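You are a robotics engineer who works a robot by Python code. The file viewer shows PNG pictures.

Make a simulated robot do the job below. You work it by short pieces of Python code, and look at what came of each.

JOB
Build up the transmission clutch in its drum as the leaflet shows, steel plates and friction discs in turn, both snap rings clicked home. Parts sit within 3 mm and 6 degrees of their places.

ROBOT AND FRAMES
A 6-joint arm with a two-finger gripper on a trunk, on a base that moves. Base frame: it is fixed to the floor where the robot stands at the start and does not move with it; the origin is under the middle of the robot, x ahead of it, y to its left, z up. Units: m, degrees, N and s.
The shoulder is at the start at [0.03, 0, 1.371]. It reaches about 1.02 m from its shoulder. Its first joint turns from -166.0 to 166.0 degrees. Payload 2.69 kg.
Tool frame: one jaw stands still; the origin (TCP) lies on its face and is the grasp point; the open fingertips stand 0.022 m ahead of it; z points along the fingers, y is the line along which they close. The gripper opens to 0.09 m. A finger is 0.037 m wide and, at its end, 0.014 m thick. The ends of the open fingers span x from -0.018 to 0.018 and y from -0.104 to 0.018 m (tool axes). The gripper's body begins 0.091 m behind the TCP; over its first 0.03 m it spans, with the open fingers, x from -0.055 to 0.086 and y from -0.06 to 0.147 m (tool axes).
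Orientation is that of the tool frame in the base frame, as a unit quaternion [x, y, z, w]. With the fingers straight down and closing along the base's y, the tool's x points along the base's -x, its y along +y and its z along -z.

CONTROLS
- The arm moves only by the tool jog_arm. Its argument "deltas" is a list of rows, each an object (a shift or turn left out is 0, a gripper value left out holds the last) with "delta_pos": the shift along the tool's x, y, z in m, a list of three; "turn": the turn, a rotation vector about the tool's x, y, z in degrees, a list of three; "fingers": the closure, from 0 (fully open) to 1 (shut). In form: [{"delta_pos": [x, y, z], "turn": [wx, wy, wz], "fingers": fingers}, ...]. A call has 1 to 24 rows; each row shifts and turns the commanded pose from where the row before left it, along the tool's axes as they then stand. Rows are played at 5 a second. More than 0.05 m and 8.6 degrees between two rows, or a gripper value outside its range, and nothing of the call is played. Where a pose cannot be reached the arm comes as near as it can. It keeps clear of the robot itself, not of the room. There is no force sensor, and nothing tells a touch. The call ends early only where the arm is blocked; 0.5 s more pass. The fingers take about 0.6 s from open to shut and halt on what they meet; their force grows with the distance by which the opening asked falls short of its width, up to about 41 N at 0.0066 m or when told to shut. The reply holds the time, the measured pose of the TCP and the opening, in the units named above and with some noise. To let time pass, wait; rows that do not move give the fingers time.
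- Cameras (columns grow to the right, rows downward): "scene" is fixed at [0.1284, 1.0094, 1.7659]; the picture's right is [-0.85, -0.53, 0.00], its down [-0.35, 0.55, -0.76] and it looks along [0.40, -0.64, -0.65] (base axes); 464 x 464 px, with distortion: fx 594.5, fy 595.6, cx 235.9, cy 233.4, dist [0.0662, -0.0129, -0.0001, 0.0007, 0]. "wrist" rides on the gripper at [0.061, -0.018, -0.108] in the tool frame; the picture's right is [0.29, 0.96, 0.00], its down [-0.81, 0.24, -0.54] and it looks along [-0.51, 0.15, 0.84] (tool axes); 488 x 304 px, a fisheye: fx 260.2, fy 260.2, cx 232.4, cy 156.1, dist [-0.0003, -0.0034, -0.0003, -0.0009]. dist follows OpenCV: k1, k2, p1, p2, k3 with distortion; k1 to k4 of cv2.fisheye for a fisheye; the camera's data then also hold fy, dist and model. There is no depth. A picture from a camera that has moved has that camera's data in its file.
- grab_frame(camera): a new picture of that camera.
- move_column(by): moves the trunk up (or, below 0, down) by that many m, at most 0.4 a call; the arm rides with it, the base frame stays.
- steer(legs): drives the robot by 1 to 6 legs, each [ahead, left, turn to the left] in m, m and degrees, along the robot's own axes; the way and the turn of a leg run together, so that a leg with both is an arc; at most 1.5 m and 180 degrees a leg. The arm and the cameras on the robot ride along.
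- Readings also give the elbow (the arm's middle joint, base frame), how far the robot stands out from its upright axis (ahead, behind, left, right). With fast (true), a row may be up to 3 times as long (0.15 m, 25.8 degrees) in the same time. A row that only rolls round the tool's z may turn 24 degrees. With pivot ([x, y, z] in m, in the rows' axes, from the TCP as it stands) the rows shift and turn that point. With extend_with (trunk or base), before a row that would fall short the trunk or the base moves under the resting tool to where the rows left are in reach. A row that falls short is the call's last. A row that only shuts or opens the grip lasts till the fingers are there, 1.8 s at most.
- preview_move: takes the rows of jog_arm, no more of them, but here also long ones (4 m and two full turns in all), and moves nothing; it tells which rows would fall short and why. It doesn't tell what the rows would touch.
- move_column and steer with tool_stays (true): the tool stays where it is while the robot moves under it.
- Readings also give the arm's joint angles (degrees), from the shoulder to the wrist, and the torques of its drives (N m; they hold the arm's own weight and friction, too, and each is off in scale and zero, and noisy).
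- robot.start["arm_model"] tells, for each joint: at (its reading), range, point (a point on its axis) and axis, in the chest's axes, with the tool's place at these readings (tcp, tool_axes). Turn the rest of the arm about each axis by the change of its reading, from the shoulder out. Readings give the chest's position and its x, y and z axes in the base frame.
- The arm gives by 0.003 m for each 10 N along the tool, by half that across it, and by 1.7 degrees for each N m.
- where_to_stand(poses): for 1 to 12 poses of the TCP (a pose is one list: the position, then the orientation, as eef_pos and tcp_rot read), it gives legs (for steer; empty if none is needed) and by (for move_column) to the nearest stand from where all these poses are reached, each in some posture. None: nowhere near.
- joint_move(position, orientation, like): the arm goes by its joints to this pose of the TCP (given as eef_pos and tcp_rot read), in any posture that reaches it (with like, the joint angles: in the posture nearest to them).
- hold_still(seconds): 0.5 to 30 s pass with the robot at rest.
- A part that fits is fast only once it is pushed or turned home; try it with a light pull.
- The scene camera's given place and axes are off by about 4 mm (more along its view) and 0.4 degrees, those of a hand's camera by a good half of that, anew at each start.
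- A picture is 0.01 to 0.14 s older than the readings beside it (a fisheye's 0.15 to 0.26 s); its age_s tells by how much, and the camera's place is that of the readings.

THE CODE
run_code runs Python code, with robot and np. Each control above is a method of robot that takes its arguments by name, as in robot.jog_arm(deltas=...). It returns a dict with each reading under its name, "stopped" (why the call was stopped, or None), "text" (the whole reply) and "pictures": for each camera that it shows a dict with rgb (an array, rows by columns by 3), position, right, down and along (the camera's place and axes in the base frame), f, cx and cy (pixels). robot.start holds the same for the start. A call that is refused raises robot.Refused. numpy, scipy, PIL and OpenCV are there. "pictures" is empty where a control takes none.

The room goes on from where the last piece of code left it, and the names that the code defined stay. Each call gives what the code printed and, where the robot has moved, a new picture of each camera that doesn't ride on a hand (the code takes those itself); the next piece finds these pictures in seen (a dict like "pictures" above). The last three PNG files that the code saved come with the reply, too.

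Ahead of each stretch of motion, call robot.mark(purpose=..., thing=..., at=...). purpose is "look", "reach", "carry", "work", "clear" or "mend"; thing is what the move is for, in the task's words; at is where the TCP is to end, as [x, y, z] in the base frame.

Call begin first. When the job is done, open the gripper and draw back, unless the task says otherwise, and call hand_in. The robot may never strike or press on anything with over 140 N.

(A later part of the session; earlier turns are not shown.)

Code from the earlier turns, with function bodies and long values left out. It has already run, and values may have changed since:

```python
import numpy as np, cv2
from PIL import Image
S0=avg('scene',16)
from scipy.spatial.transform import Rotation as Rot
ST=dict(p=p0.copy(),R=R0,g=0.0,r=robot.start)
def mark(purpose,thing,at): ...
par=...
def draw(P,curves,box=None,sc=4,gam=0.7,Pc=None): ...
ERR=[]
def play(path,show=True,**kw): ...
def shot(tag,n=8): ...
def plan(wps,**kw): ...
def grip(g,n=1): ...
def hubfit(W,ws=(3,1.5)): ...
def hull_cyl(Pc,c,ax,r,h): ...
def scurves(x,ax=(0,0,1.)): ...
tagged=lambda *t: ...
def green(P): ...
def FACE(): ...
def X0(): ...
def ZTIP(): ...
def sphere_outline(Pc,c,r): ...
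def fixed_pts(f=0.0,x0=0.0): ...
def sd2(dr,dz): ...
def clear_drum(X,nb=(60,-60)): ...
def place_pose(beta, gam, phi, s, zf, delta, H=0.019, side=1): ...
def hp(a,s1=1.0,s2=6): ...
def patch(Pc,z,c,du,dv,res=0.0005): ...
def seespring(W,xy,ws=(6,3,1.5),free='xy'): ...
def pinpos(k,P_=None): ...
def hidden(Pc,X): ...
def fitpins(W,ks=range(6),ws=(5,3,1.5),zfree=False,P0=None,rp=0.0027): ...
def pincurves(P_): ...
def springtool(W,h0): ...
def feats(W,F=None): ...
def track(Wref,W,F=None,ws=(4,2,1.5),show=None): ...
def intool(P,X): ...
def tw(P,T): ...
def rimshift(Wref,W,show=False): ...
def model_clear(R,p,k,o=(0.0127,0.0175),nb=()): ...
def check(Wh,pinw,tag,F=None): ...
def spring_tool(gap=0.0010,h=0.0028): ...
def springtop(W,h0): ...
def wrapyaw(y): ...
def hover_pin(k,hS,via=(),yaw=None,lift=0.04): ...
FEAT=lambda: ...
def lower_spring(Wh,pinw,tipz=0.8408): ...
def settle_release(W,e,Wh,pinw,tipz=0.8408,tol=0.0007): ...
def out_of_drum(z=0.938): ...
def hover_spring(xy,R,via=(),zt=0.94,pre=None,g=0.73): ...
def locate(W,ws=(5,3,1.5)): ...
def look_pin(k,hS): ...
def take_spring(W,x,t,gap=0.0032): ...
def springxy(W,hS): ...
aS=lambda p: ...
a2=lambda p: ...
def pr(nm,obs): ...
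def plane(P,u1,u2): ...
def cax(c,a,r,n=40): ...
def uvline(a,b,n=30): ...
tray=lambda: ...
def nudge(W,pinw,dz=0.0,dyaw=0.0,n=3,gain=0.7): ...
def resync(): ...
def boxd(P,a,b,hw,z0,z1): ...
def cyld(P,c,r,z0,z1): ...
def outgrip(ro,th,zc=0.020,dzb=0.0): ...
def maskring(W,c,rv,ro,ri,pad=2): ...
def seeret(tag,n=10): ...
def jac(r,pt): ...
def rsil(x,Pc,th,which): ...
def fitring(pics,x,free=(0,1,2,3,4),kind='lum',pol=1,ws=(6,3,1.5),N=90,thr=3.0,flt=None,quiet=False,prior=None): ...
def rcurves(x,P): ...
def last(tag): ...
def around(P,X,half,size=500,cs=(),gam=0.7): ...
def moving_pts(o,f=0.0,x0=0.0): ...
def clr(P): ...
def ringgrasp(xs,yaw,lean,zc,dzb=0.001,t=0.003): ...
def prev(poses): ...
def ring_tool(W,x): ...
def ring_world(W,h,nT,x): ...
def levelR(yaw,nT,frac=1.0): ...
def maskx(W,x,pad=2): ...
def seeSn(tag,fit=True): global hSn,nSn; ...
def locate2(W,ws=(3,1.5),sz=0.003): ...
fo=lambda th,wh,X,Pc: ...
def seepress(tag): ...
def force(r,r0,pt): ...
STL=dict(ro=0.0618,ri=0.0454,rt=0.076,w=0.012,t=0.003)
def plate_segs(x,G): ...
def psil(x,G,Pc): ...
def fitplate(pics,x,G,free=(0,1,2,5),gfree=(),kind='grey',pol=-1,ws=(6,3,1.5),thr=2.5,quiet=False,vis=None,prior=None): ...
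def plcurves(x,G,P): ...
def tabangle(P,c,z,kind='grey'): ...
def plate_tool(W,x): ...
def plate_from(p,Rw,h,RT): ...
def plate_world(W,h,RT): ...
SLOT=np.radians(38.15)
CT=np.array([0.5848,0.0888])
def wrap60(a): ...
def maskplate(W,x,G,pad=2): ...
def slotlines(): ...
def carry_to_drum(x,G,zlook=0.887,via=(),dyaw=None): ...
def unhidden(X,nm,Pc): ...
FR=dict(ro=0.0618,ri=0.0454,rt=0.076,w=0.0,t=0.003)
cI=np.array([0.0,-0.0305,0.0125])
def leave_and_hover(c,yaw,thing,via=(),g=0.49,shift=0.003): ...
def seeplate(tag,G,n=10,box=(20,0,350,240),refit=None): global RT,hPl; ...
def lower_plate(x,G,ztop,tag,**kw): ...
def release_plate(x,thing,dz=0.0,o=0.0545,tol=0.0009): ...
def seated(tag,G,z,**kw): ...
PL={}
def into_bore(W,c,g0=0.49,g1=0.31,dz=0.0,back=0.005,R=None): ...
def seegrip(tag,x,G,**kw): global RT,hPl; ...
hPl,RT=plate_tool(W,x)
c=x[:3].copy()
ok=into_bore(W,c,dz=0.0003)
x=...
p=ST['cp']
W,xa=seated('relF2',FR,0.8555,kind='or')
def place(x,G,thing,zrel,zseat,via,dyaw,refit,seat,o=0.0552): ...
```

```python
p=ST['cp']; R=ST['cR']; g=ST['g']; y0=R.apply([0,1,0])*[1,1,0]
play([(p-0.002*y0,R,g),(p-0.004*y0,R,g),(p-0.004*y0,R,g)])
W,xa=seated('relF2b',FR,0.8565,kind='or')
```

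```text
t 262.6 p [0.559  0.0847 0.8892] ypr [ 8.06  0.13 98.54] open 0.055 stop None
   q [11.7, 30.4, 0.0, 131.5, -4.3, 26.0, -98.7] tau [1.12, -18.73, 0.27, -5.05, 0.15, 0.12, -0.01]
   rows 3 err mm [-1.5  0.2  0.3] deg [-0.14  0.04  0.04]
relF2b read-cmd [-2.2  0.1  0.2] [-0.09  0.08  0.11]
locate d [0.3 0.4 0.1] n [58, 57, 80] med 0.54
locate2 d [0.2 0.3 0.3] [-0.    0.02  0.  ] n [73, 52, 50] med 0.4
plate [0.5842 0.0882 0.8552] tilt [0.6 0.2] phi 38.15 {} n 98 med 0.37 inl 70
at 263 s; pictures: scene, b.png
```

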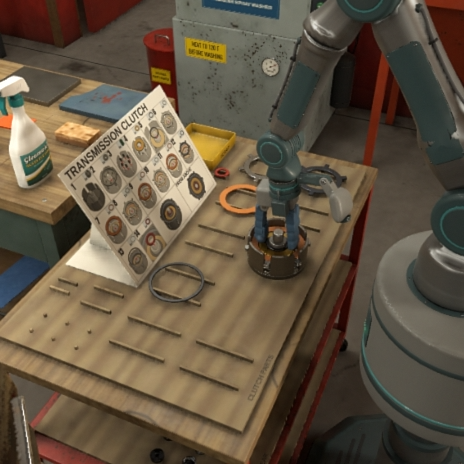

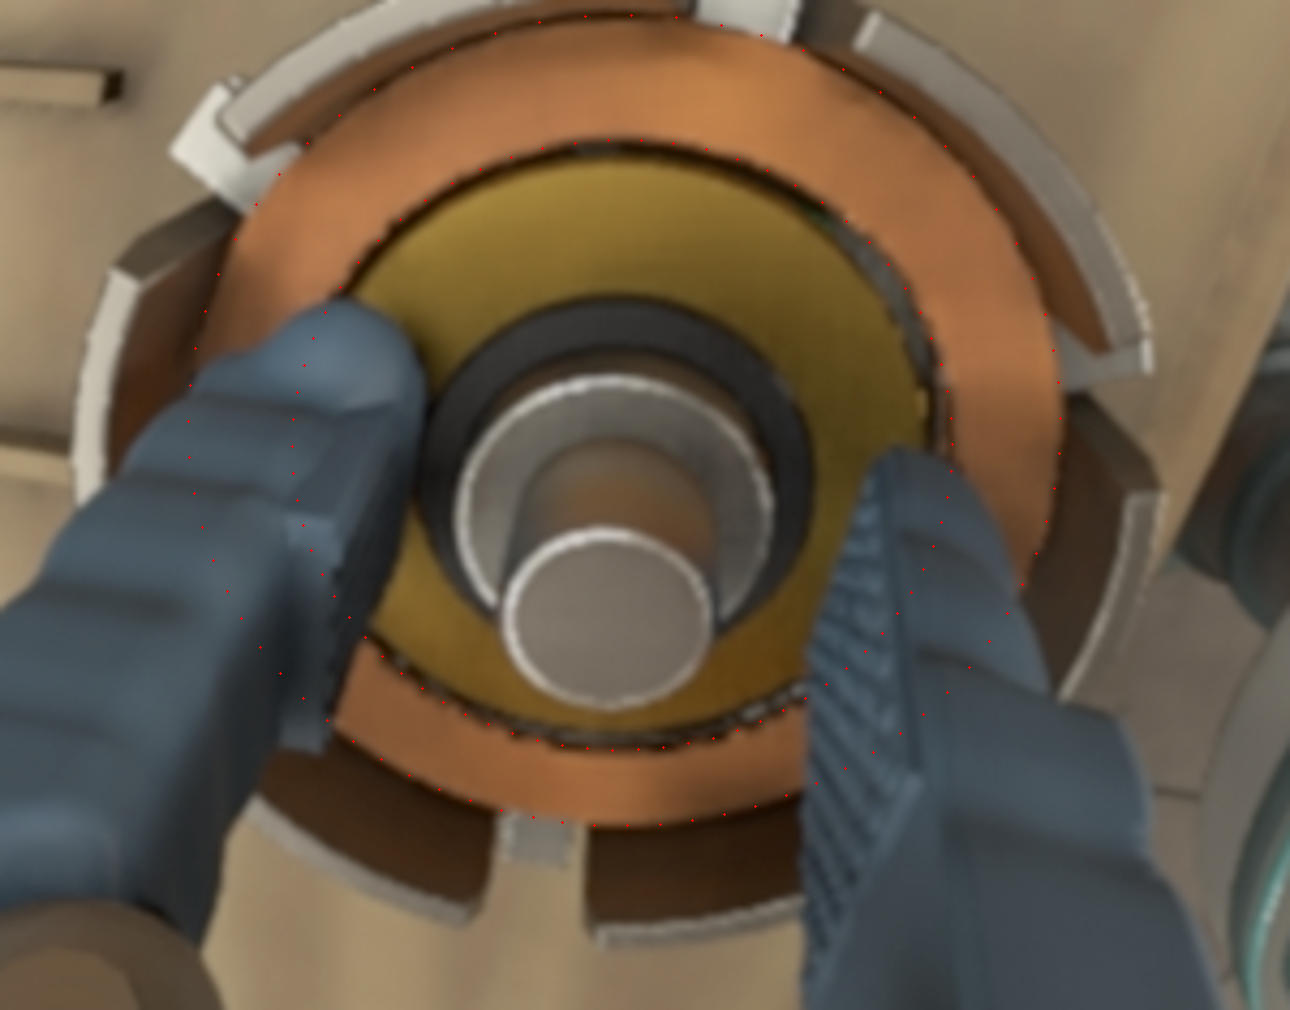

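```python
def release_plate(x,thing,dz=0.0,o=0.0552,tol=0.0009):
    e=CT-x[:2]; p=ST['cp']+np.r_[e*0.8*(np.linalg.norm(e)>tol),dz]; R=ST['cR']; g=1-o/0.09; y0=R.apply([0,1,0])*[1,1,0]
    if np.linalg.norm(p-ST['cp'])>0.0005: play([(p,R,ST['g'])]*2,show=False)
    mark('clear',thing,p+[0,0,0.06]); play([(p,R,g)]*2+[(p-0.0015*y0,R,g),(p-0.003*y0,R,g)])
W=leave_and_hover(PL['s3'],98.5,'steel plate',shift=0)
x,G=fitplate([W],PL['s3'],STL,free=(0,1,5),ws=(10,5,2,1.5)); print(intool(W,x[:3]))
Image.fromarray(draw(W,plcurves(x,STL,W),None,3.0,1.0)).save('b.png')
```

```text
t 265.8 p [ 0.764  -0.2214  0.8771] ypr [ 7.97  0.06 98.54] open 0.046 stop None
   q [36.7, 58.5, 0.0, 70.2, -5.9, 57.7, -124.3] tau [0.38, -31.07, 0.39, -8.15, -0.16, 0.04, 0.03]
   rows 14 err mm [-1.8 -0.9  0.8] deg [-0.05 -0.04  0.04]
hovPl read-cmd [-1.7 -1.9  0.2] [-0.09  0.05  0.11]
plate [ 0.7887 -0.2175  0.8197] tilt [0. 0.] phi -22.18 {} n 119 med 0.32 inl 80
[-0.0012 -0.0327  0.0528]
at 266 s; pictures: scene, b.png
```

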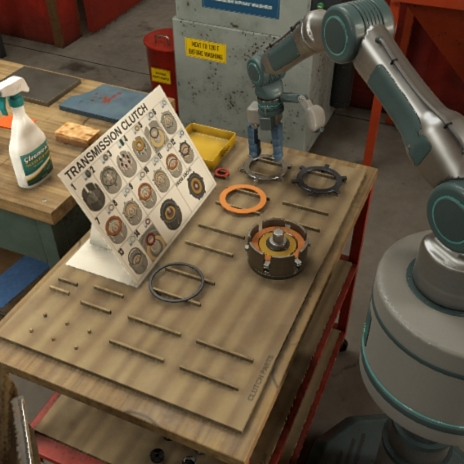

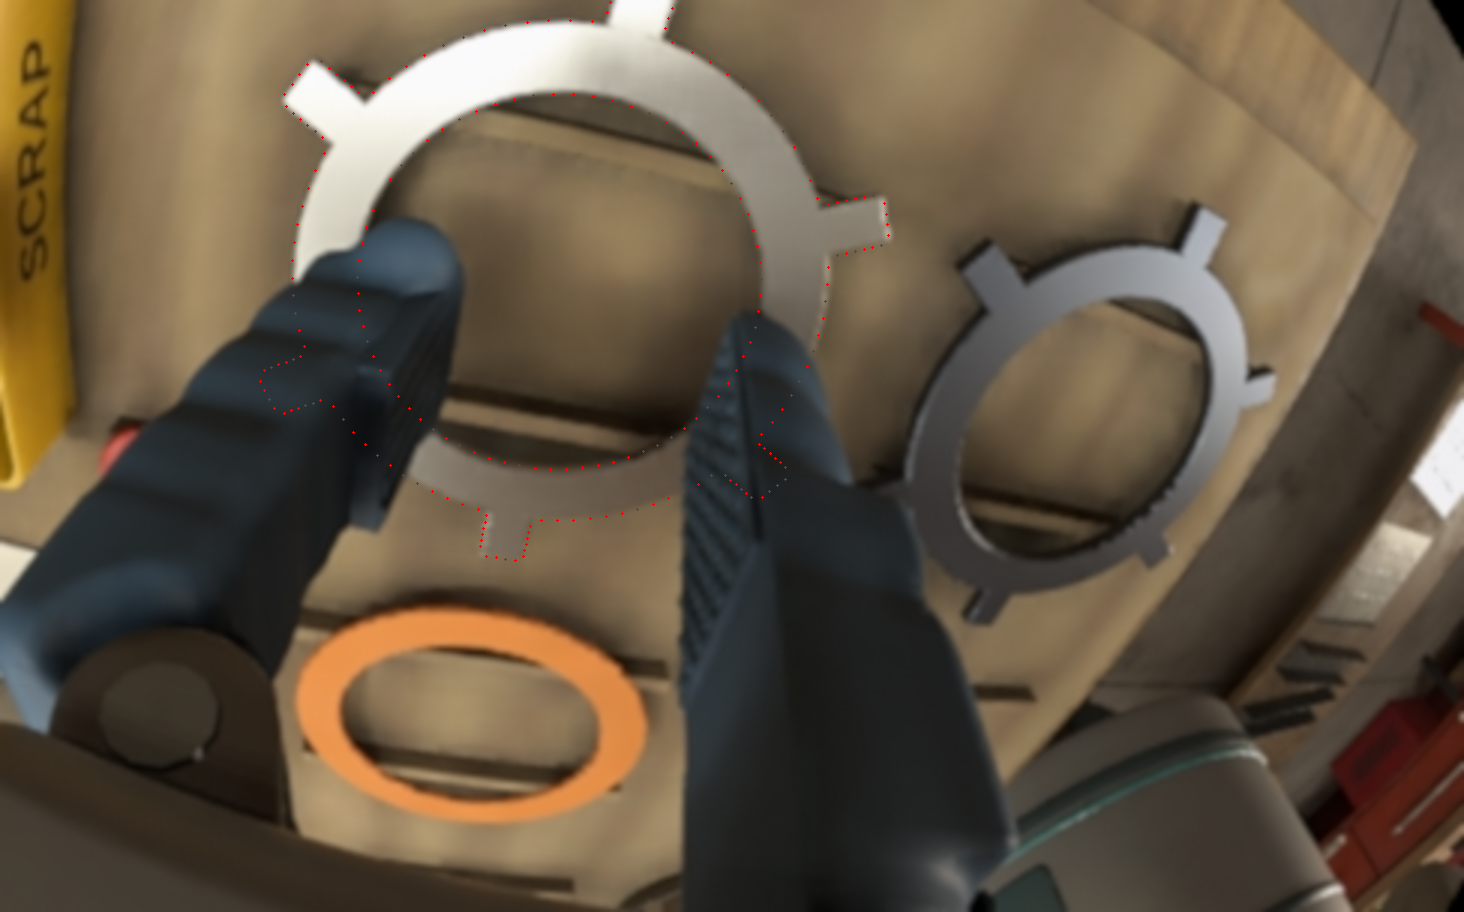

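```python
def into_bore(W,x,G,g0=0.49,g1=0.31,dz=0.0,back=0.005,R=None,cI_=None,**kw):
    c_=cI if cI_ is None else cI_; R=R or ST['cR']; yv=R.apply([0,1,0]); yv[2]=0; yv/=np.linalg.norm(yv); xv=R.apply([1,0,0])
    off=(W['pe']-W['cp'])*0.6; p1=x[:3]-R.apply(c_)-off*[1,1,0]+[0,0,dz]; p0=p1-back*yv; h=ST['cp'][2]-p0[2]
    play(plan([(p0+[0,0,0.022],R),(p0,)],p=ST['cp'],R=ST['cR'],v=0.06 if h<0.06 else 0.09,acc=0.2,blend=0.003))
    if abs(ERR[-1][2])>3.0: print('CONTACT?'); return False,x
    W=shot('inBore',8); W['d']=np.zeros(6); x,_=fitplate([W],x,G,free=(0,1,2)+((5,) if G['w'] else ()),ws=(6,3,1.5),prior=[.05,.05,.5,.5,.5,.05],**kw); h=intool(W,x[:3]); print('   bore in tool',h)
    ex=h[0]-c_[0]; p1=p1+xv*(np.clip(ex,-.003,.003) if abs(ex)>0.0006 else 0)
    play([((p0+p1)/2+0.5*xv*((p1-p0)@xv),R,g0),(p1,R,g1)]+[(p1,R,g1)]*3); return True,x
ok,x=into_bore(W,x,STL,dz=0.0)
if ok: W,x=seegrip('gripP3',x,STL)
```

```text
t 267.3 p [ 0.7668 -0.2204  0.8371] ypr [ 7.9   0.14 98.55] open 0.046 stop None
   q [36.6, 62.3, 0.0, 69.2, -6.0, 54.8, -123.9] tau [0.49, -30.09, -0.13, -7.52, 0.06, 0.4, -0.01]
   rows 5 err mm [ 0.3 -0.5  0.8] deg [-0.13 -0.12  0.05]
inBore read-cmd [-0.1 -1.2  0.8] [-0.09 -0.05  0.08]
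plate [ 0.7888 -0.2162  0.8205] tilt [0. 0.] phi -22.1 {} n 104 med 0.34 inl 82
   bore in tool [-0.0015 -0.025   0.0133]
t 268.4 p [ 0.7601 -0.2184  0.8378] ypr [ 7.81  0.08 98.38] open 0.0576 stop None
   q [36.8, 61.4, 0.0, 71.0, -6.0, 53.7, -123.9] tau [-0.36, -30.29, -0.39, -9.07, 0.05, 0.15, -0.02]
   rows 5 err mm [-1.2  0.7  1.5] deg [-0.05 -0.2  -0.12]
gripP3 read-cmd [-1.6 -0.4  1.2] [ 0.04 -0.1  -0.02]
plate [ 0.7886 -0.2154  0.821 ] tilt [-0. -0.] phi -22.26 {} n 100 med 0.26 inl 79
in tool [ 0.0002 -0.0312  0.0123]
at 268 s; pictures: scene, a.png
```

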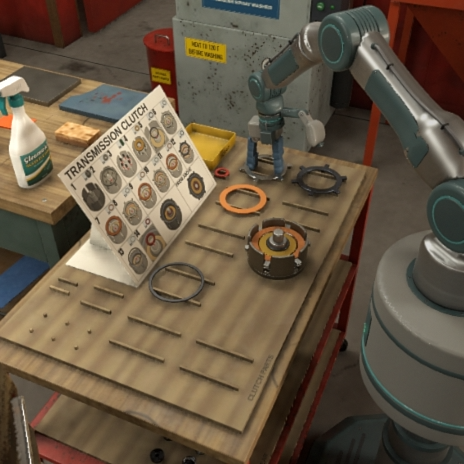

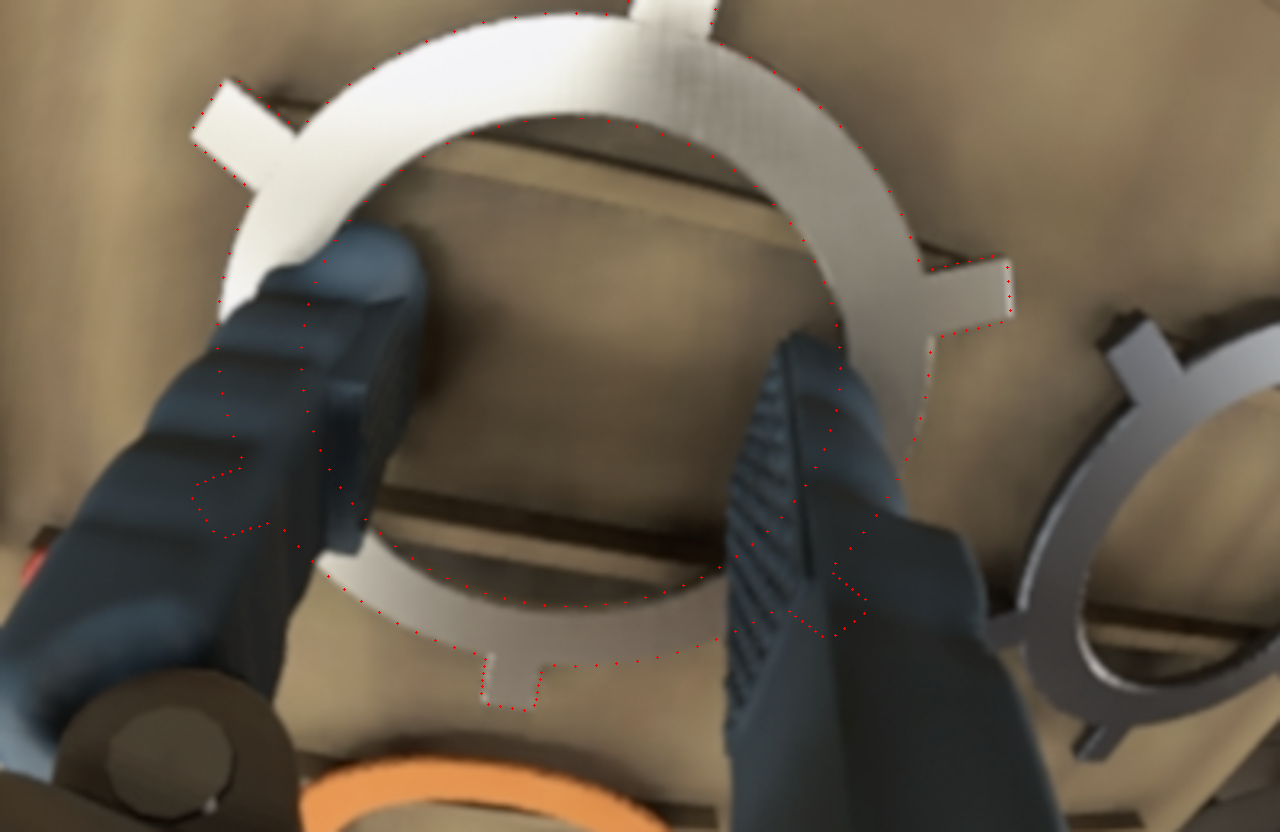

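```python
p=ST['cp']
W,xa=place(x,STL,'steel plate',0.8725,0.8585,[(p+[0,0,0.04],),(p+[-0.045,0.065,0.1],)],wrap60(SLOT-x[5]),dict(kind='grey'),dict(kind='lum',pol=0))
```

```text
t 272.3 p [0.5557 0.0838 0.9022] ypr [ 7.97  0.06 98.54] open 0.058 stop None
   q [11.9, 28.3, 0.0, 132.2, -4.0, 27.3, -99.2] tau [1.14, -19.18, -0.18, -4.68, 0.19, 0.35, 0.01]
   rows 17 err mm [-0.2 -0.7 -1.4] deg [-0.05 -0.04 -0.37]
over read-cmd [-0.7 -0.6 -1.6] [-0.06  0.01 -0.31]
plate [0.5843 0.0879 0.8859] tilt [-0.1 -0.1] phi -22.18 {} n 91 med 0.34 inl 59
   shift in grip mm [ 0.1 -0.1 -0.5] [0.2 0.  0. ]
locate d [ 0.5  0.3 -1. ] n [7, 37, 80] med 0.57
locate2 d [ 0.6  0.3 -1.4] [-0.01 -0.01  0.  ] n [7, 46, 50] med 0.42
part [0.5847 0.0883 0.884 ] target-part mm [0.1 0.5] tab err deg 0.28 tilt [-0.1  0.1]
t 273.5 p [0.5563 0.0851 0.8893] ypr [ 8.3   0.   98.95] open 0.058 stop None
   q [11.7, 30.3, 0.0, 132.0, -4.3, 25.7, -99.1] tau [0.45, -20.55, 0.24, -4.54, 0.06, 0.18, -0.02]
   rows 4 err mm [ 0.3  0.3 -1.4] deg [-0.05  0.29 -0.19]
in read-cmd [-0.4  0.  -1.4] [-0.06  0.29 -0.17]
plate [0.5844 0.0894 0.8733] tilt [-0.8  0.6] phi -22.02 {} n 54 med 0.31 inl 39
   shift in grip mm [-0.2  0.1 -0.7] [-0.3  0.6  0.3]
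locate d [ 0.5 -0.3  0.5] n [58, 54, 80] med 0.55
locate2 d [ 0.5 -0.4  0.7] [ 0.    0.02 -0.  ] n [73, 48, 50] med 0.4
part [0.5849 0.0888 0.8733] target-part mm [-0.1  0. ] tab err deg -0.08 tilt [-0.1  0.4]
t 275.2 p [0.5589 0.0851 0.8898] ypr [ 7.82  0.21 98.87] open 0.0549 stop None
   q [11.6, 30.2, 0.0, 131.7, -4.5, 25.5, -98.8] tau [0.75, -19.36, 0.13, -4.42, 0.07, 0.14, -0.02]
   rows 4 err mm [-0.1 -0.2 -0.9] deg [-0.18 -0.21 -0.26]
rel read-cmd [ 0.3 -0.7 -0.1] [-0.14 -0.22 -0.16]
locate d [ 0.2  0.5 -1.1] n [57, 55, 80] med 0.48
locate2 d [ 0.1  0.5 -1.2] [-0.    0.02  0.  ] n [74, 48, 50] med 0.42
plate [0.5838 0.0881 0.859 ] tilt [ 0.4 -0.3] phi 37.78 {} n 121 med 0.31 inl 75
at 275 s; pictures: scene, a.png, b.png
```

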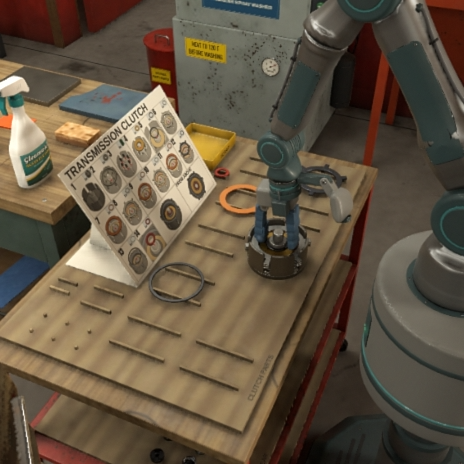

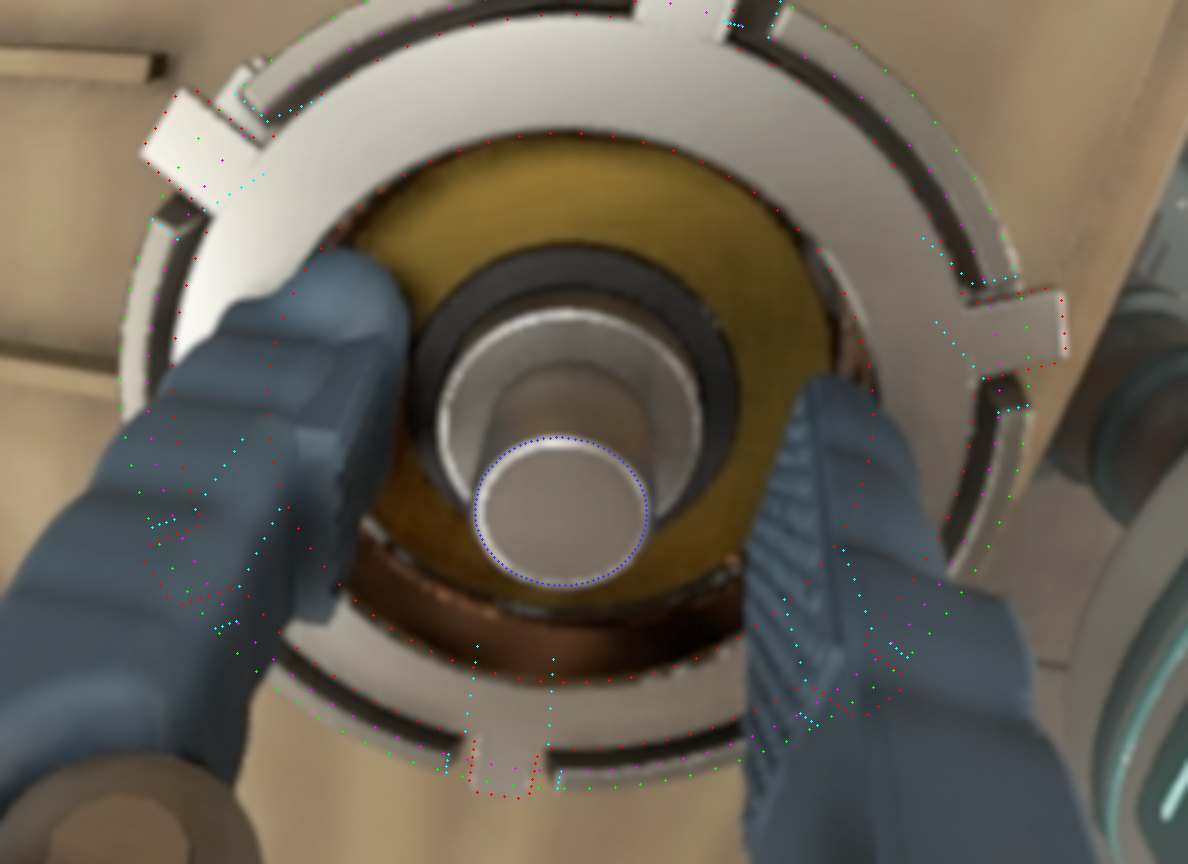

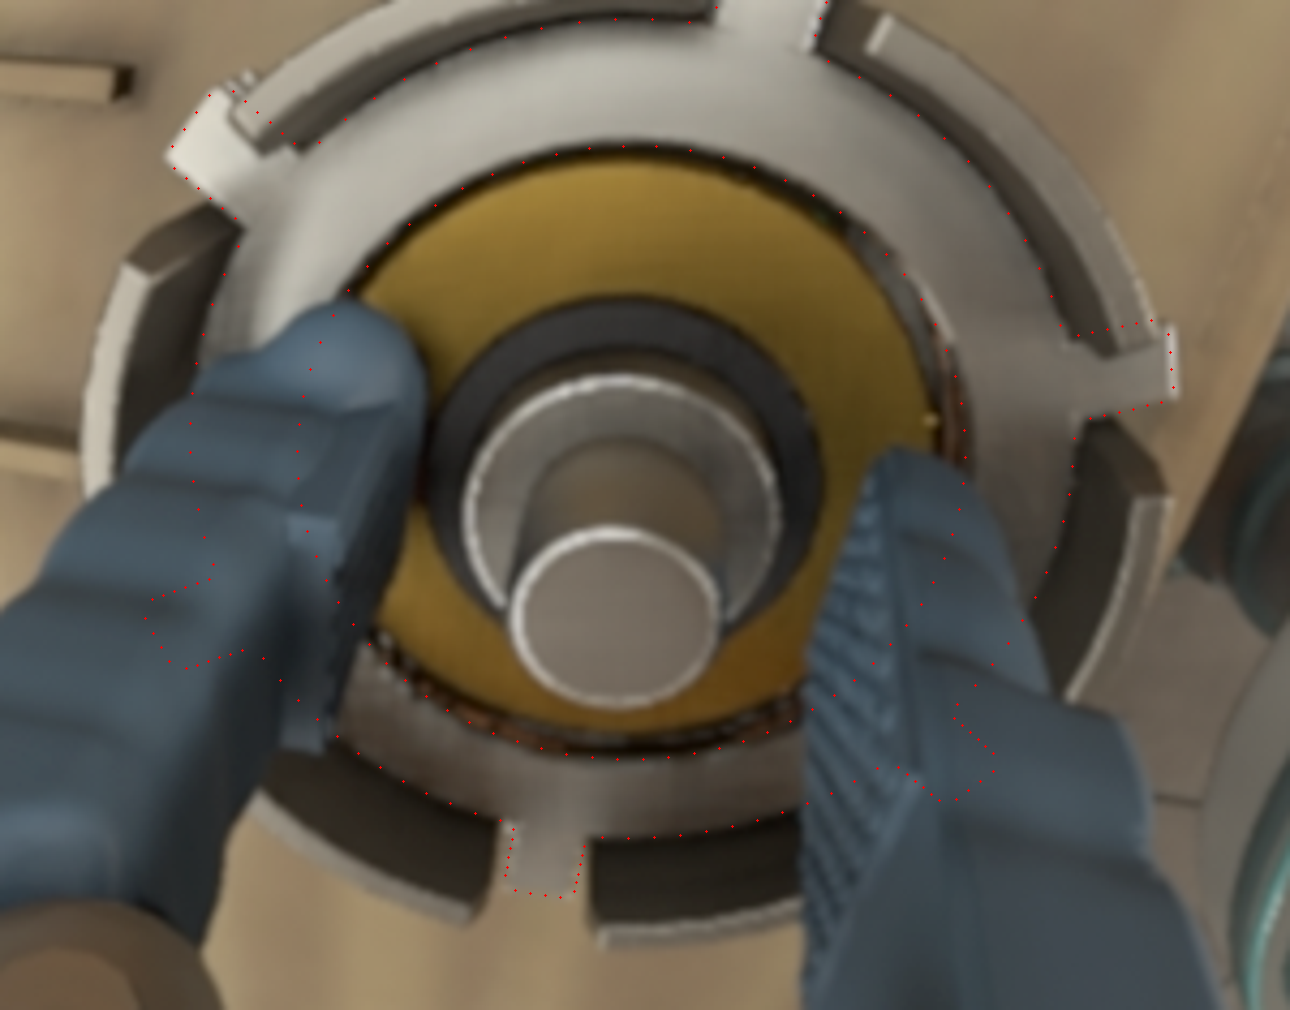

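```python
f3=np.r_[par['f3x'],par['f3y'],0.8197,0,0,0]
W=leave_and_hover(f3,98.5,'friction disc',shift=0)
x,G=fitplate([W],f3,FR,free=(0,1),kind='or',ws=(8,4,2,1.5)); print(intool(W,x[:3]))
Image.fromarray(draw(W,plcurves(x,FR,W),None,3.0,1.0)).save('b.png')
if np.linalg.norm(x[:2]-f3[:2])<0.003:
    ok,x=into_bore(W,x,FR,kind='or')
    if ok: W,x=seegrip('gripF3',x,FR,kind='or')
```

```text
t 277.8 p [ 0.7423 -0.0626  0.8752] ypr [ 7.99  0.23 98.39] open 0.0461 stop None
   q [24.4, 48.7, 0.0, 91.8, -5.0, 46.4, -111.6] tau [0.32, -27.91, -0.31, -7.35, 0.02, 0.15, -0.02]
   rows 11 err mm [-0.8 -0.9 -1.1] deg [-0.22 -0.05 -0.11]
hovPl read-cmd [-1.2 -1.  -0.8] [-0.19 -0.04 -0.07]
plate [ 0.767  -0.059   0.8197] tilt [0. 0.] phi 0.0 {} n 102 med 0.42 inl 57
[-0.0001 -0.0329  0.0517]
t 279.2 p [ 0.7441 -0.0623  0.837 ] ypr [ 7.9   0.14 98.55] open 0.0461 stop None
   q [24.4, 53.0, 0.0, 90.6, -5.2, 43.4, -111.3] tau [0.49, -27.74, -0.02, -7.06, 0.13, 0.22, 0.07]
   rows 5 err mm [-0.4 -0.4  0.7] deg [-0.13 -0.12  0.05]
inBore read-cmd [-0.  -1.   0.8] [-0.14 -0.08  0.04]
plate [ 0.767  -0.0578  0.8198] tilt [0. 0.] phi 0.0 {} n 96 med 0.14 inl 89
   bore in tool [-0.0017 -0.0252  0.014 ]
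t 280.3 p [ 0.7377 -0.0618  0.8378] ypr [ 7.9   0.15 98.38] open 0.0577 stop None
   q [24.6, 52.5, 0.0, 91.8, -5.2, 42.7, -111.5] tau [0.44, -27.05, -0.18, -6.65, 0.17, -0.18, 0.07]
   rows 5 err mm [-1.6 -0.9  1.5] deg [-0.14 -0.12 -0.12]
gripF3 read-cmd [-0.8 -1.8  1.2] [-0.15 -0.13 -0.06]
plate [ 0.7667 -0.058   0.8206] tilt [-0.3 -0. ] phi 0.0 {} n 97 med 0.14 inl 90
in tool [-0.0005 -0.0306  0.0128]
at 280 s; pictures: scene, b.png, a.png
```

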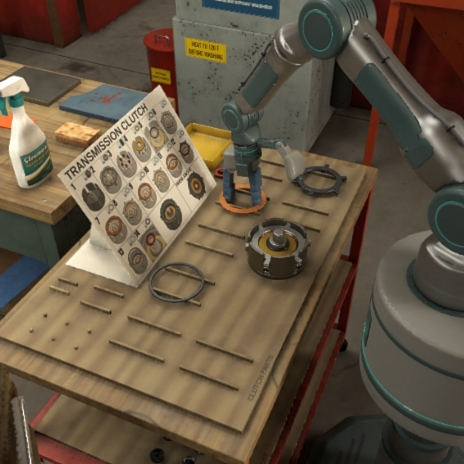

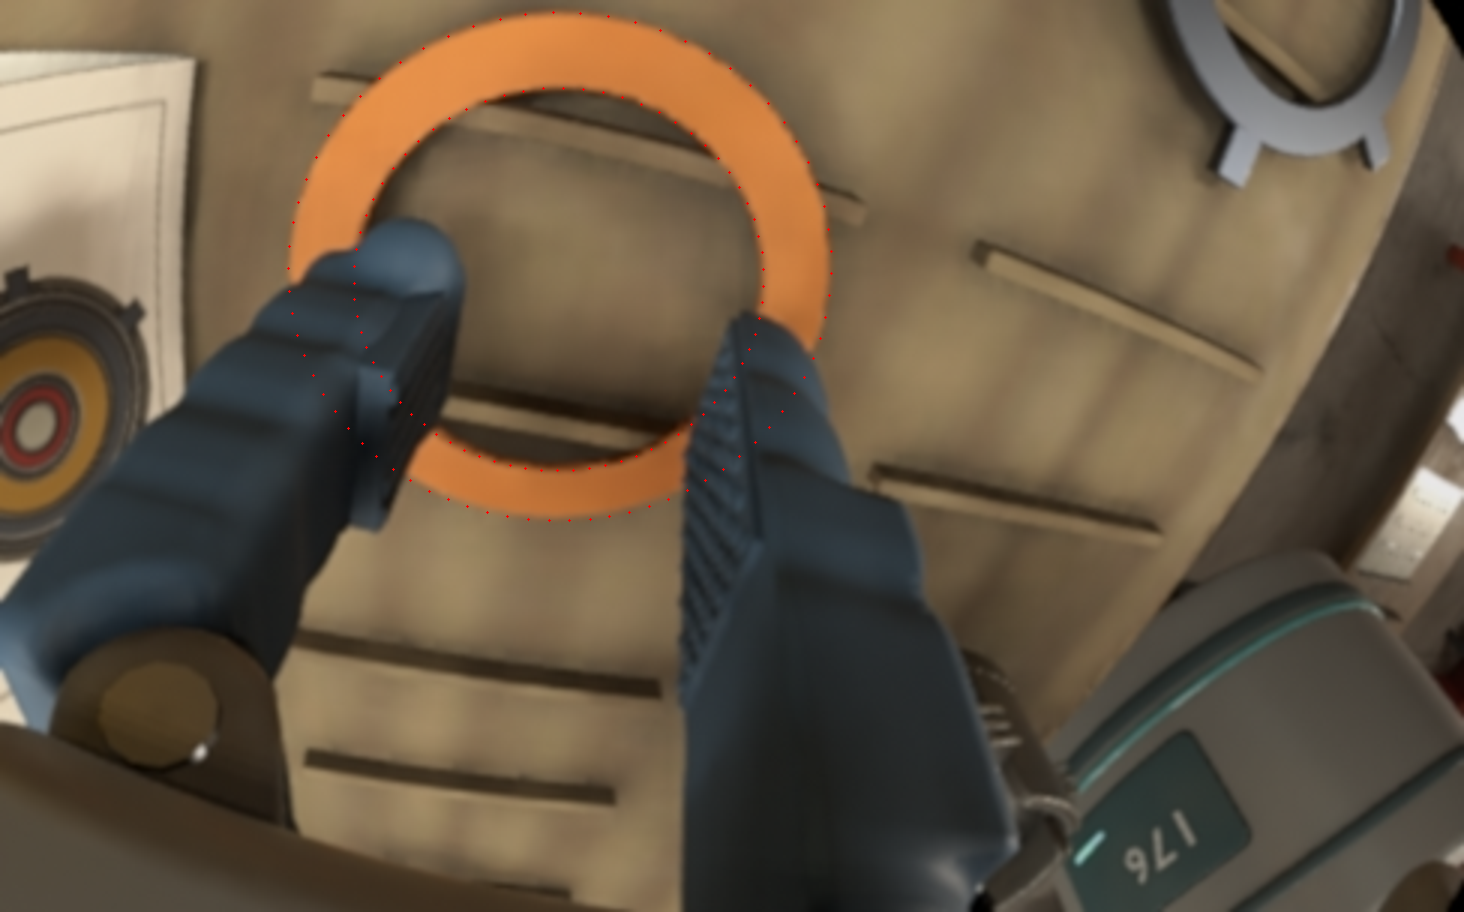

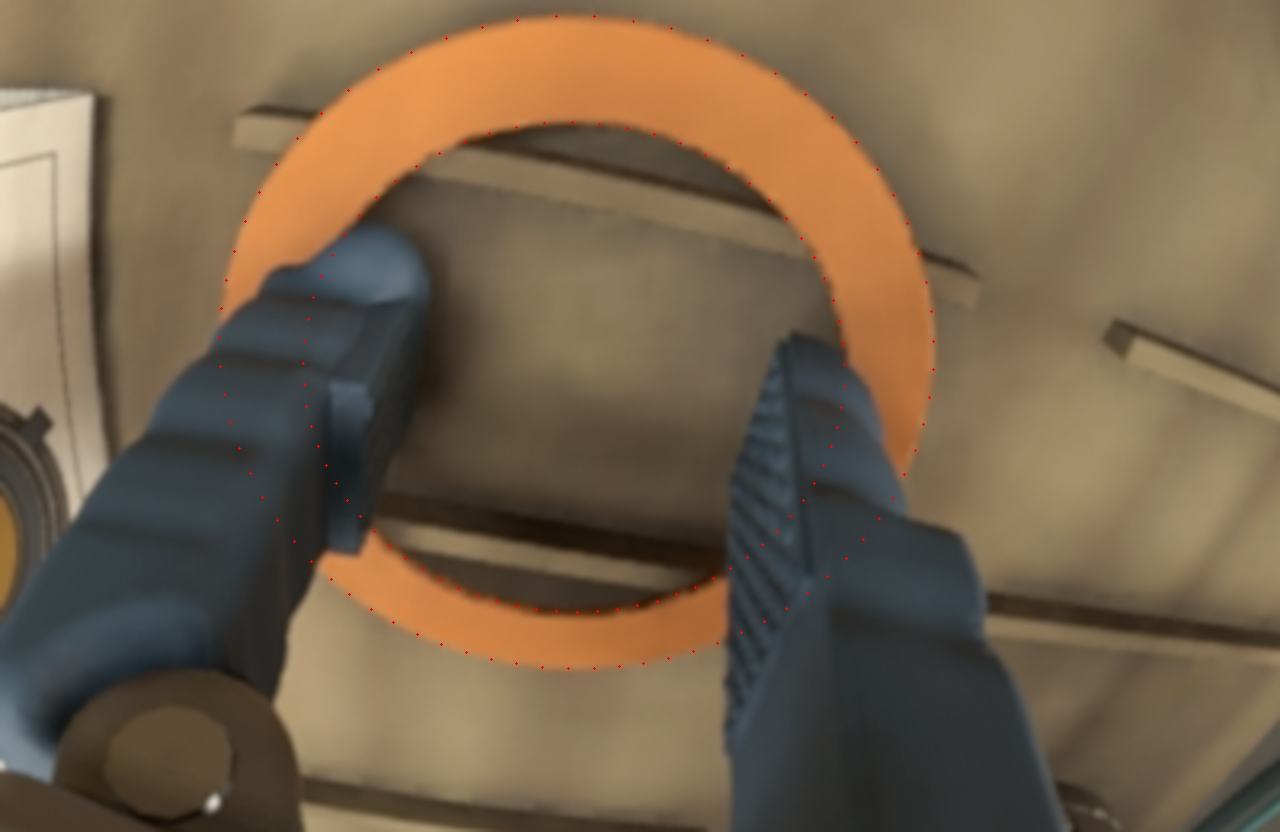

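```python
CT=np.array([0.5851,0.0886]); p=ST['cp']
W,xa=place(x,FR,'friction disc',0.8722,0.862,[(p+[0,0,0.05],),(p+[-0.04,0.03,0.1],)],0.0,dict(kind='or'),dict(kind='or'))
```

```text
t 283.6 p [0.5573 0.0842 0.9028] ypr [ 7.99  0.23 98.39] open 0.0582 stop None
   q [11.8, 28.2, 0.0, 132.1, -4.2, 27.3, -98.8] tau [-0.15, -19.36, -0.29, -4.55, 0.08, 0.09, -0.02]
   rows 14 err mm [ 0.3  0.4 -1.1] deg [-0.22 -0.05 -0.11]
over read-cmd [-0.3 -0.1 -1.2] [-0.18 -0.01 -0.05]
plate [0.5855 0.0884 0.8859] tilt [-0.2 -0.1] phi 0.01 {} n 96 med 0.19 inl 85
   shift in grip mm [ 0.1 -0.6 -0.2] [ 0.2 -0.1 -0. ]
locate d [ 0.4  0.1 -0.8] n [5, 35, 80] med 0.57
locate2 d [ 0.4  0.1 -1.1] [-0.01 -0.01  0.  ] n [7, 43, 50] med 0.38
part [0.5859 0.0885 0.8848] target-part mm [-0.8  0.1] tab err deg -21.86 tilt [-0.2 -0.1]
t 284.8 p [0.5574 0.0835 0.8894] ypr [ 7.99  0.23 98.39] open 0.0582 stop None
   q [11.8, 30.2, 0.0, 132.1, -4.5, 25.4, -98.5] tau [0.68, -19.06, -0.15, -4.63, 0.08, 0.19, 0.04]
   rows 4 err mm [ 1.1 -0.4 -0.9] deg [-0.22 -0.05 -0.11]
in read-cmd [ 0.8 -0.4 -1. ] [-0.19 -0.03 -0.06]
plate [0.5858 0.0884 0.8721] tilt [ 0.3 -0.1] phi -0.0 {} n 97 med 0.24 inl 80
   shift in grip mm [-0.2 -0.1  0.3] [ 0.1 -0.5 -0.1]
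locate d [-0.6  0.8  0.2] n [58, 55, 80] med 0.57
locate2 d [-0.7  0.7  0.3] [-0.    0.02  0.  ] n [73, 48, 50] med 0.4
part [0.5851 0.0891 0.8724] target-part mm [-0.  -0.5] tab err deg -21.85 tilt [ 0.3 -0.1]
t 286.5 p [0.5583 0.0846 0.8897] ypr [ 8.06  0.14 98.38] open 0.0549 stop None
   q [11.7, 30.3, 0.0, 131.7, -4.3, 25.7, -98.6] tau [0.54, -19.25, 0.03, -4.55, 0.09, 0.25, 0.04]
   rows 4 err mm [-0.9  0.2 -0.6] deg [-0.15  0.04 -0.12]
rel read-cmd [-1.3 -0.3 -0.7] [-0.14  0.07 -0.03]
locate d [ 0.9  0.6 -0.8] n [57, 54, 80] med 0.45
locate2 d [ 0.8  0.5 -0.8] [-0.    0.02  0.  ] n [72, 49, 50] med 0.41
plate [0.5838 0.0884 0.8616] tilt [0.5 0.2] phi 38.15 {} n 96 med 0.32 inl 70
at 287 s; pictures: scene, a.png, b.png
```

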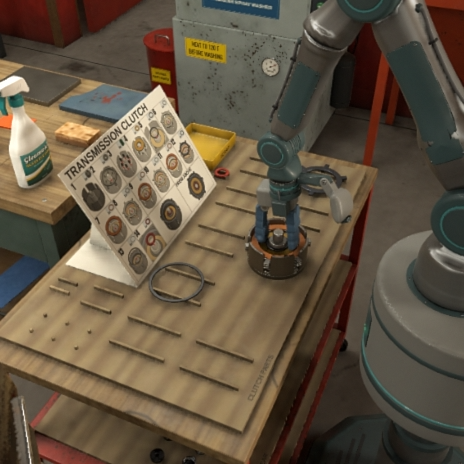

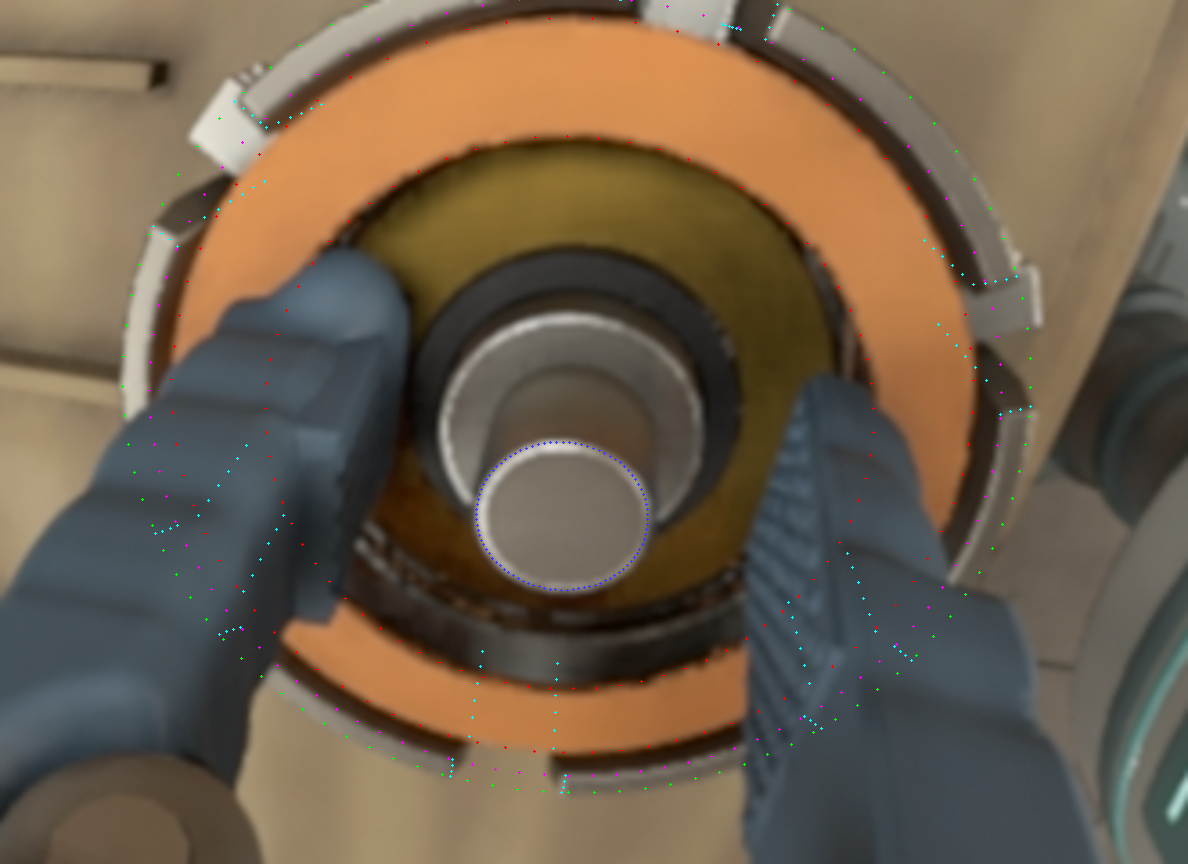

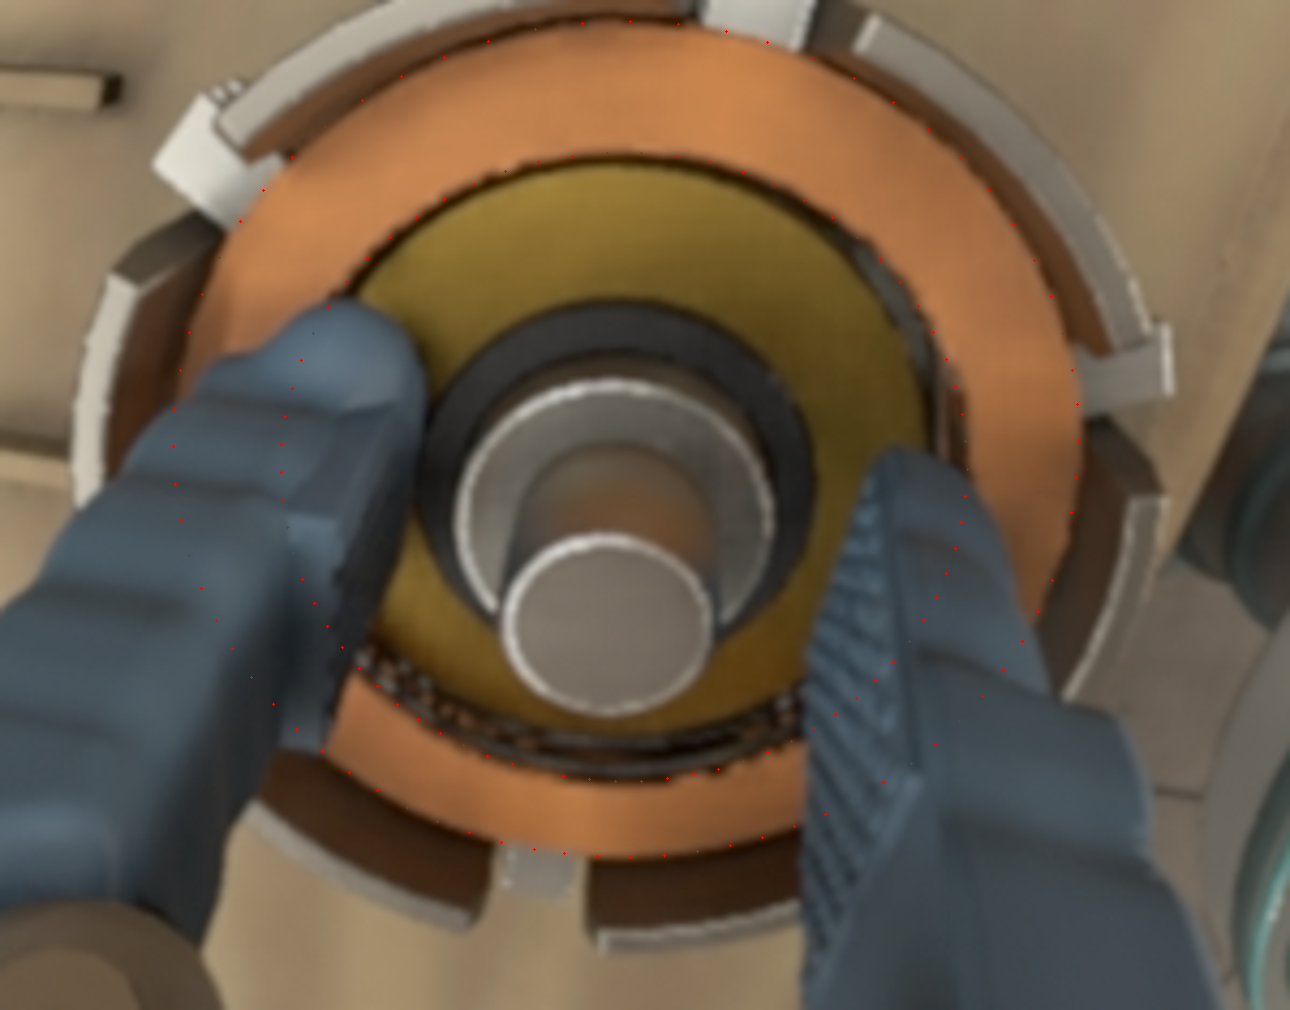

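```python
PP=dict(ro=0.0618,ri=0.0457,rt=0.0763,w=0.012,t=0.0055)
W=leave_and_hover(PL['pp'],98.5,'pressure plate',shift=0)
x,G=fitplate([W],PL['pp'],PP,free=(0,1,5),ws=(8,4,2))
x,G=fitplate([W,last('gripP3'),S0],x,PP,free=(0,1,2,5),gfree=('ro','ri','rt','w','t'),ws=(3,1.5))
x,_=fitplate([W],x,G,free=(0,1,5),ws=(3,1.5)); print(intool(W,x[:3]))
Image.fromarray(draw(W,plcurves(x,G,W),(0,0,400,260),3.5,0.8)).save('b.png')
```

```text
t 289.5 p [ 0.6103 -0.2422  0.8783] ypr [ 7.97  0.06 98.54] open 0.0461 stop None
   q [46.3, 45.2, 0.0, 99.0, -9.0, 41.4, -130.2] tau [0.31, -26.18, 0.16, -7.41, -0.02, 0.17, 0.05]
   rows 13 err mm [ 0.3 -0.  -0.8] deg [-0.05 -0.04  0.04]
hovPl read-cmd [-0.2 -0.4 -0.1] [-0.04  0.   -0.02]
plate [ 0.634  -0.2369  0.8225] tilt [0. 0.] phi -22.38 {} n 145 med 1.21 inl 55
plate [ 0.6343 -0.2374  0.8248] tilt [0. 0.] phi -22.31 {'ro': np.float64(60.8), 'ri': np.float64(45.8), 'rt': np.float64(75.3), 'w': np.float64(10.6), 't': np.float64(5.0)} n 546 med 0.49 inl 339
plate [ 0.6348 -0.2375  0.8248] tilt [0. 0.] phi -22.34 {} n 134 med 0.28 inl 96
[-0.0013 -0.0327  0.0501]
at 290 s; pictures: scene, b.png
```

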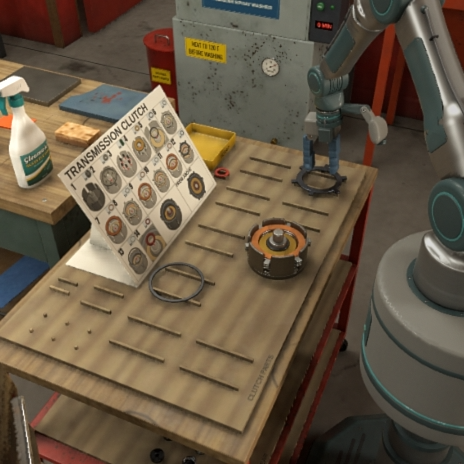

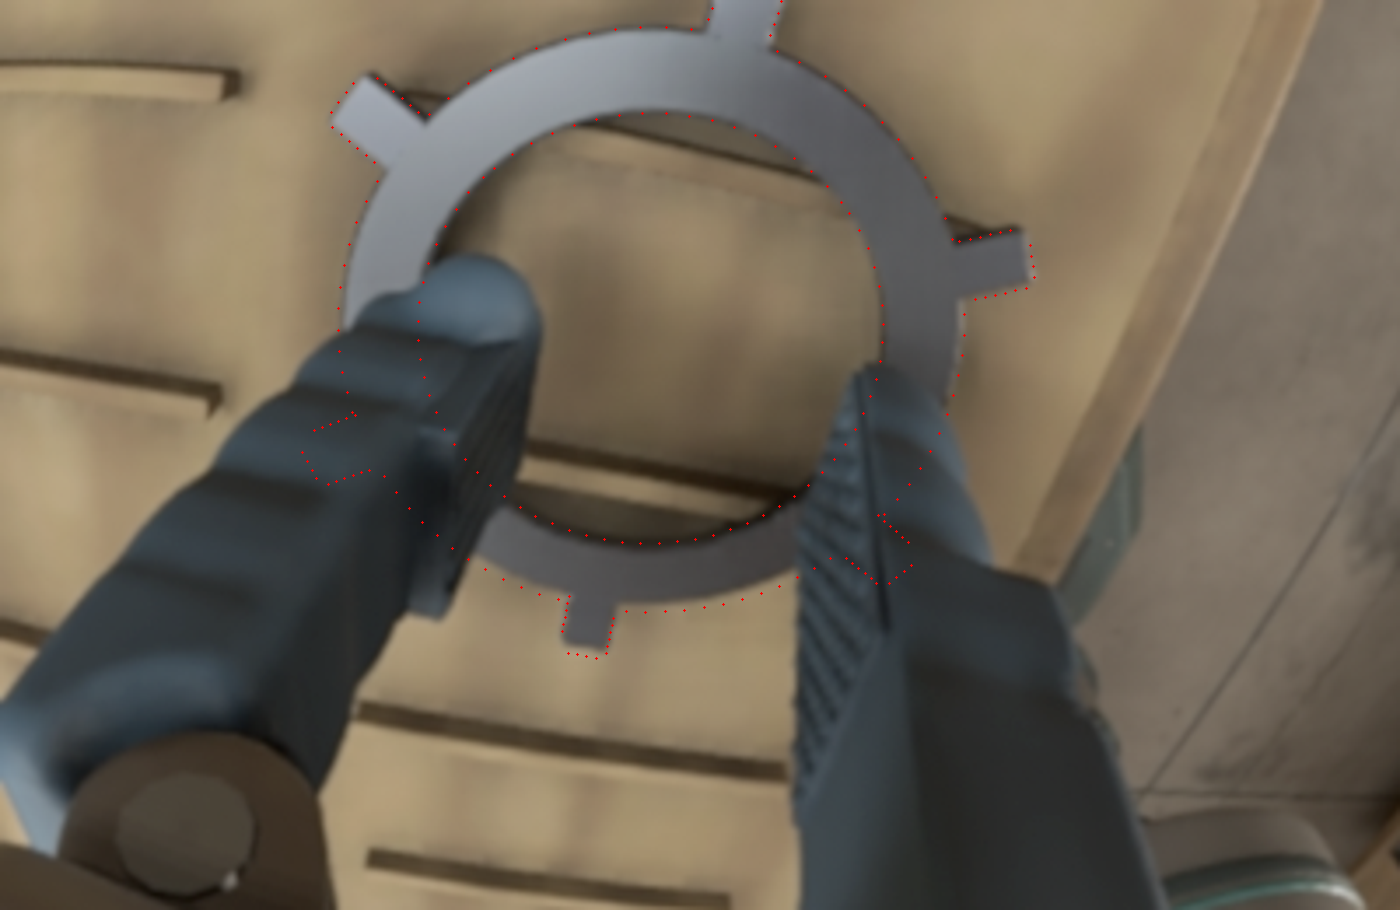

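```python
PP=dict(STL,t=0.0005)
x,G=fitplate([W],x,PP,free=(0,1,2,5),ws=(4,2,1.5)); x2,G2=fitplate([W,last('gripP3')],x,PP,free=(0,1,2,5),gfree=('ro','ri','rt','w'),ws=(3,1.5))
Image.fromarray(draw(W,plcurves(x,PP,W),(0,0,400,260),3.5,0.8)).save('b.png')
xq=x.copy(); xq[2]=np.clip(x[2],0.8215,0.8235)
if np.linalg.norm(x[:2]-PL['pp'][:2])<0.004:
    ok,x=into_bore(W,xq,PP,dz=-0.001,g1=0.30)
    if ok: W,x=seegrip('gripPP',x,PP)
```

```text
plate [ 0.6345 -0.2369  0.8201] tilt [0. 0.] phi -22.06 {} n 151 med 0.23 inl 125
plate [ 0.6348 -0.2378  0.8222] tilt [0. 0.] phi -22.05 {'ro': np.float64(60.7), 'ri': np.float64(45.3), 'rt': np.float64(75.3), 'w': np.float64(11.8)} n 269 med 0.37 inl 172
t 291.1 p [ 0.6111 -0.2408  0.8377] ypr [ 7.99  0.23 98.39] open 0.0461 stop None
   q [46.1, 49.6, 0.0, 98.5, -9.7, 37.5, -129.0] tau [0.74, -27.25, 0.28, -6.29, 0.02, 0.07, 0.0]
   rows 6 err mm [-0.4 -0.6  0.6] deg [-0.22 -0.05 -0.11]
inBore read-cmd [-1.  -1.3  0.9] [-0.14 -0.   -0.04]
plate [ 0.6333 -0.2376  0.822 ] tilt [0. 0.] phi -22.08 {} n 145 med 0.19 inl 121
   bore in tool [-0.0005 -0.0252  0.0126]
t 292.1 p [ 0.6058 -0.2416  0.8385] ypr [ 8.3   0.03 98.54] open 0.0589 stop None
   q [46.3, 49.5, 0.0, 98.9, -10.0, 37.4, -129.0] tau [-0.14, -26.33, 0.17, -6.71, 0.17, 0.29, 0.08]
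   rows 5 err mm [-0.7 -0.7  1.4] deg [-0.07  0.29  0.04]
gripPP read-cmd [-1.3 -1.2  0.9] [-0.06  0.31  0.05]
plate [ 0.6346 -0.2366  0.8238] tilt [ 0.1 -0.2] phi -22.28 {} n 141 med 0.2 inl 113
in tool [-0.0012 -0.0317  0.0097]
at 292 s; pictures: scene, b.png, a.png
```

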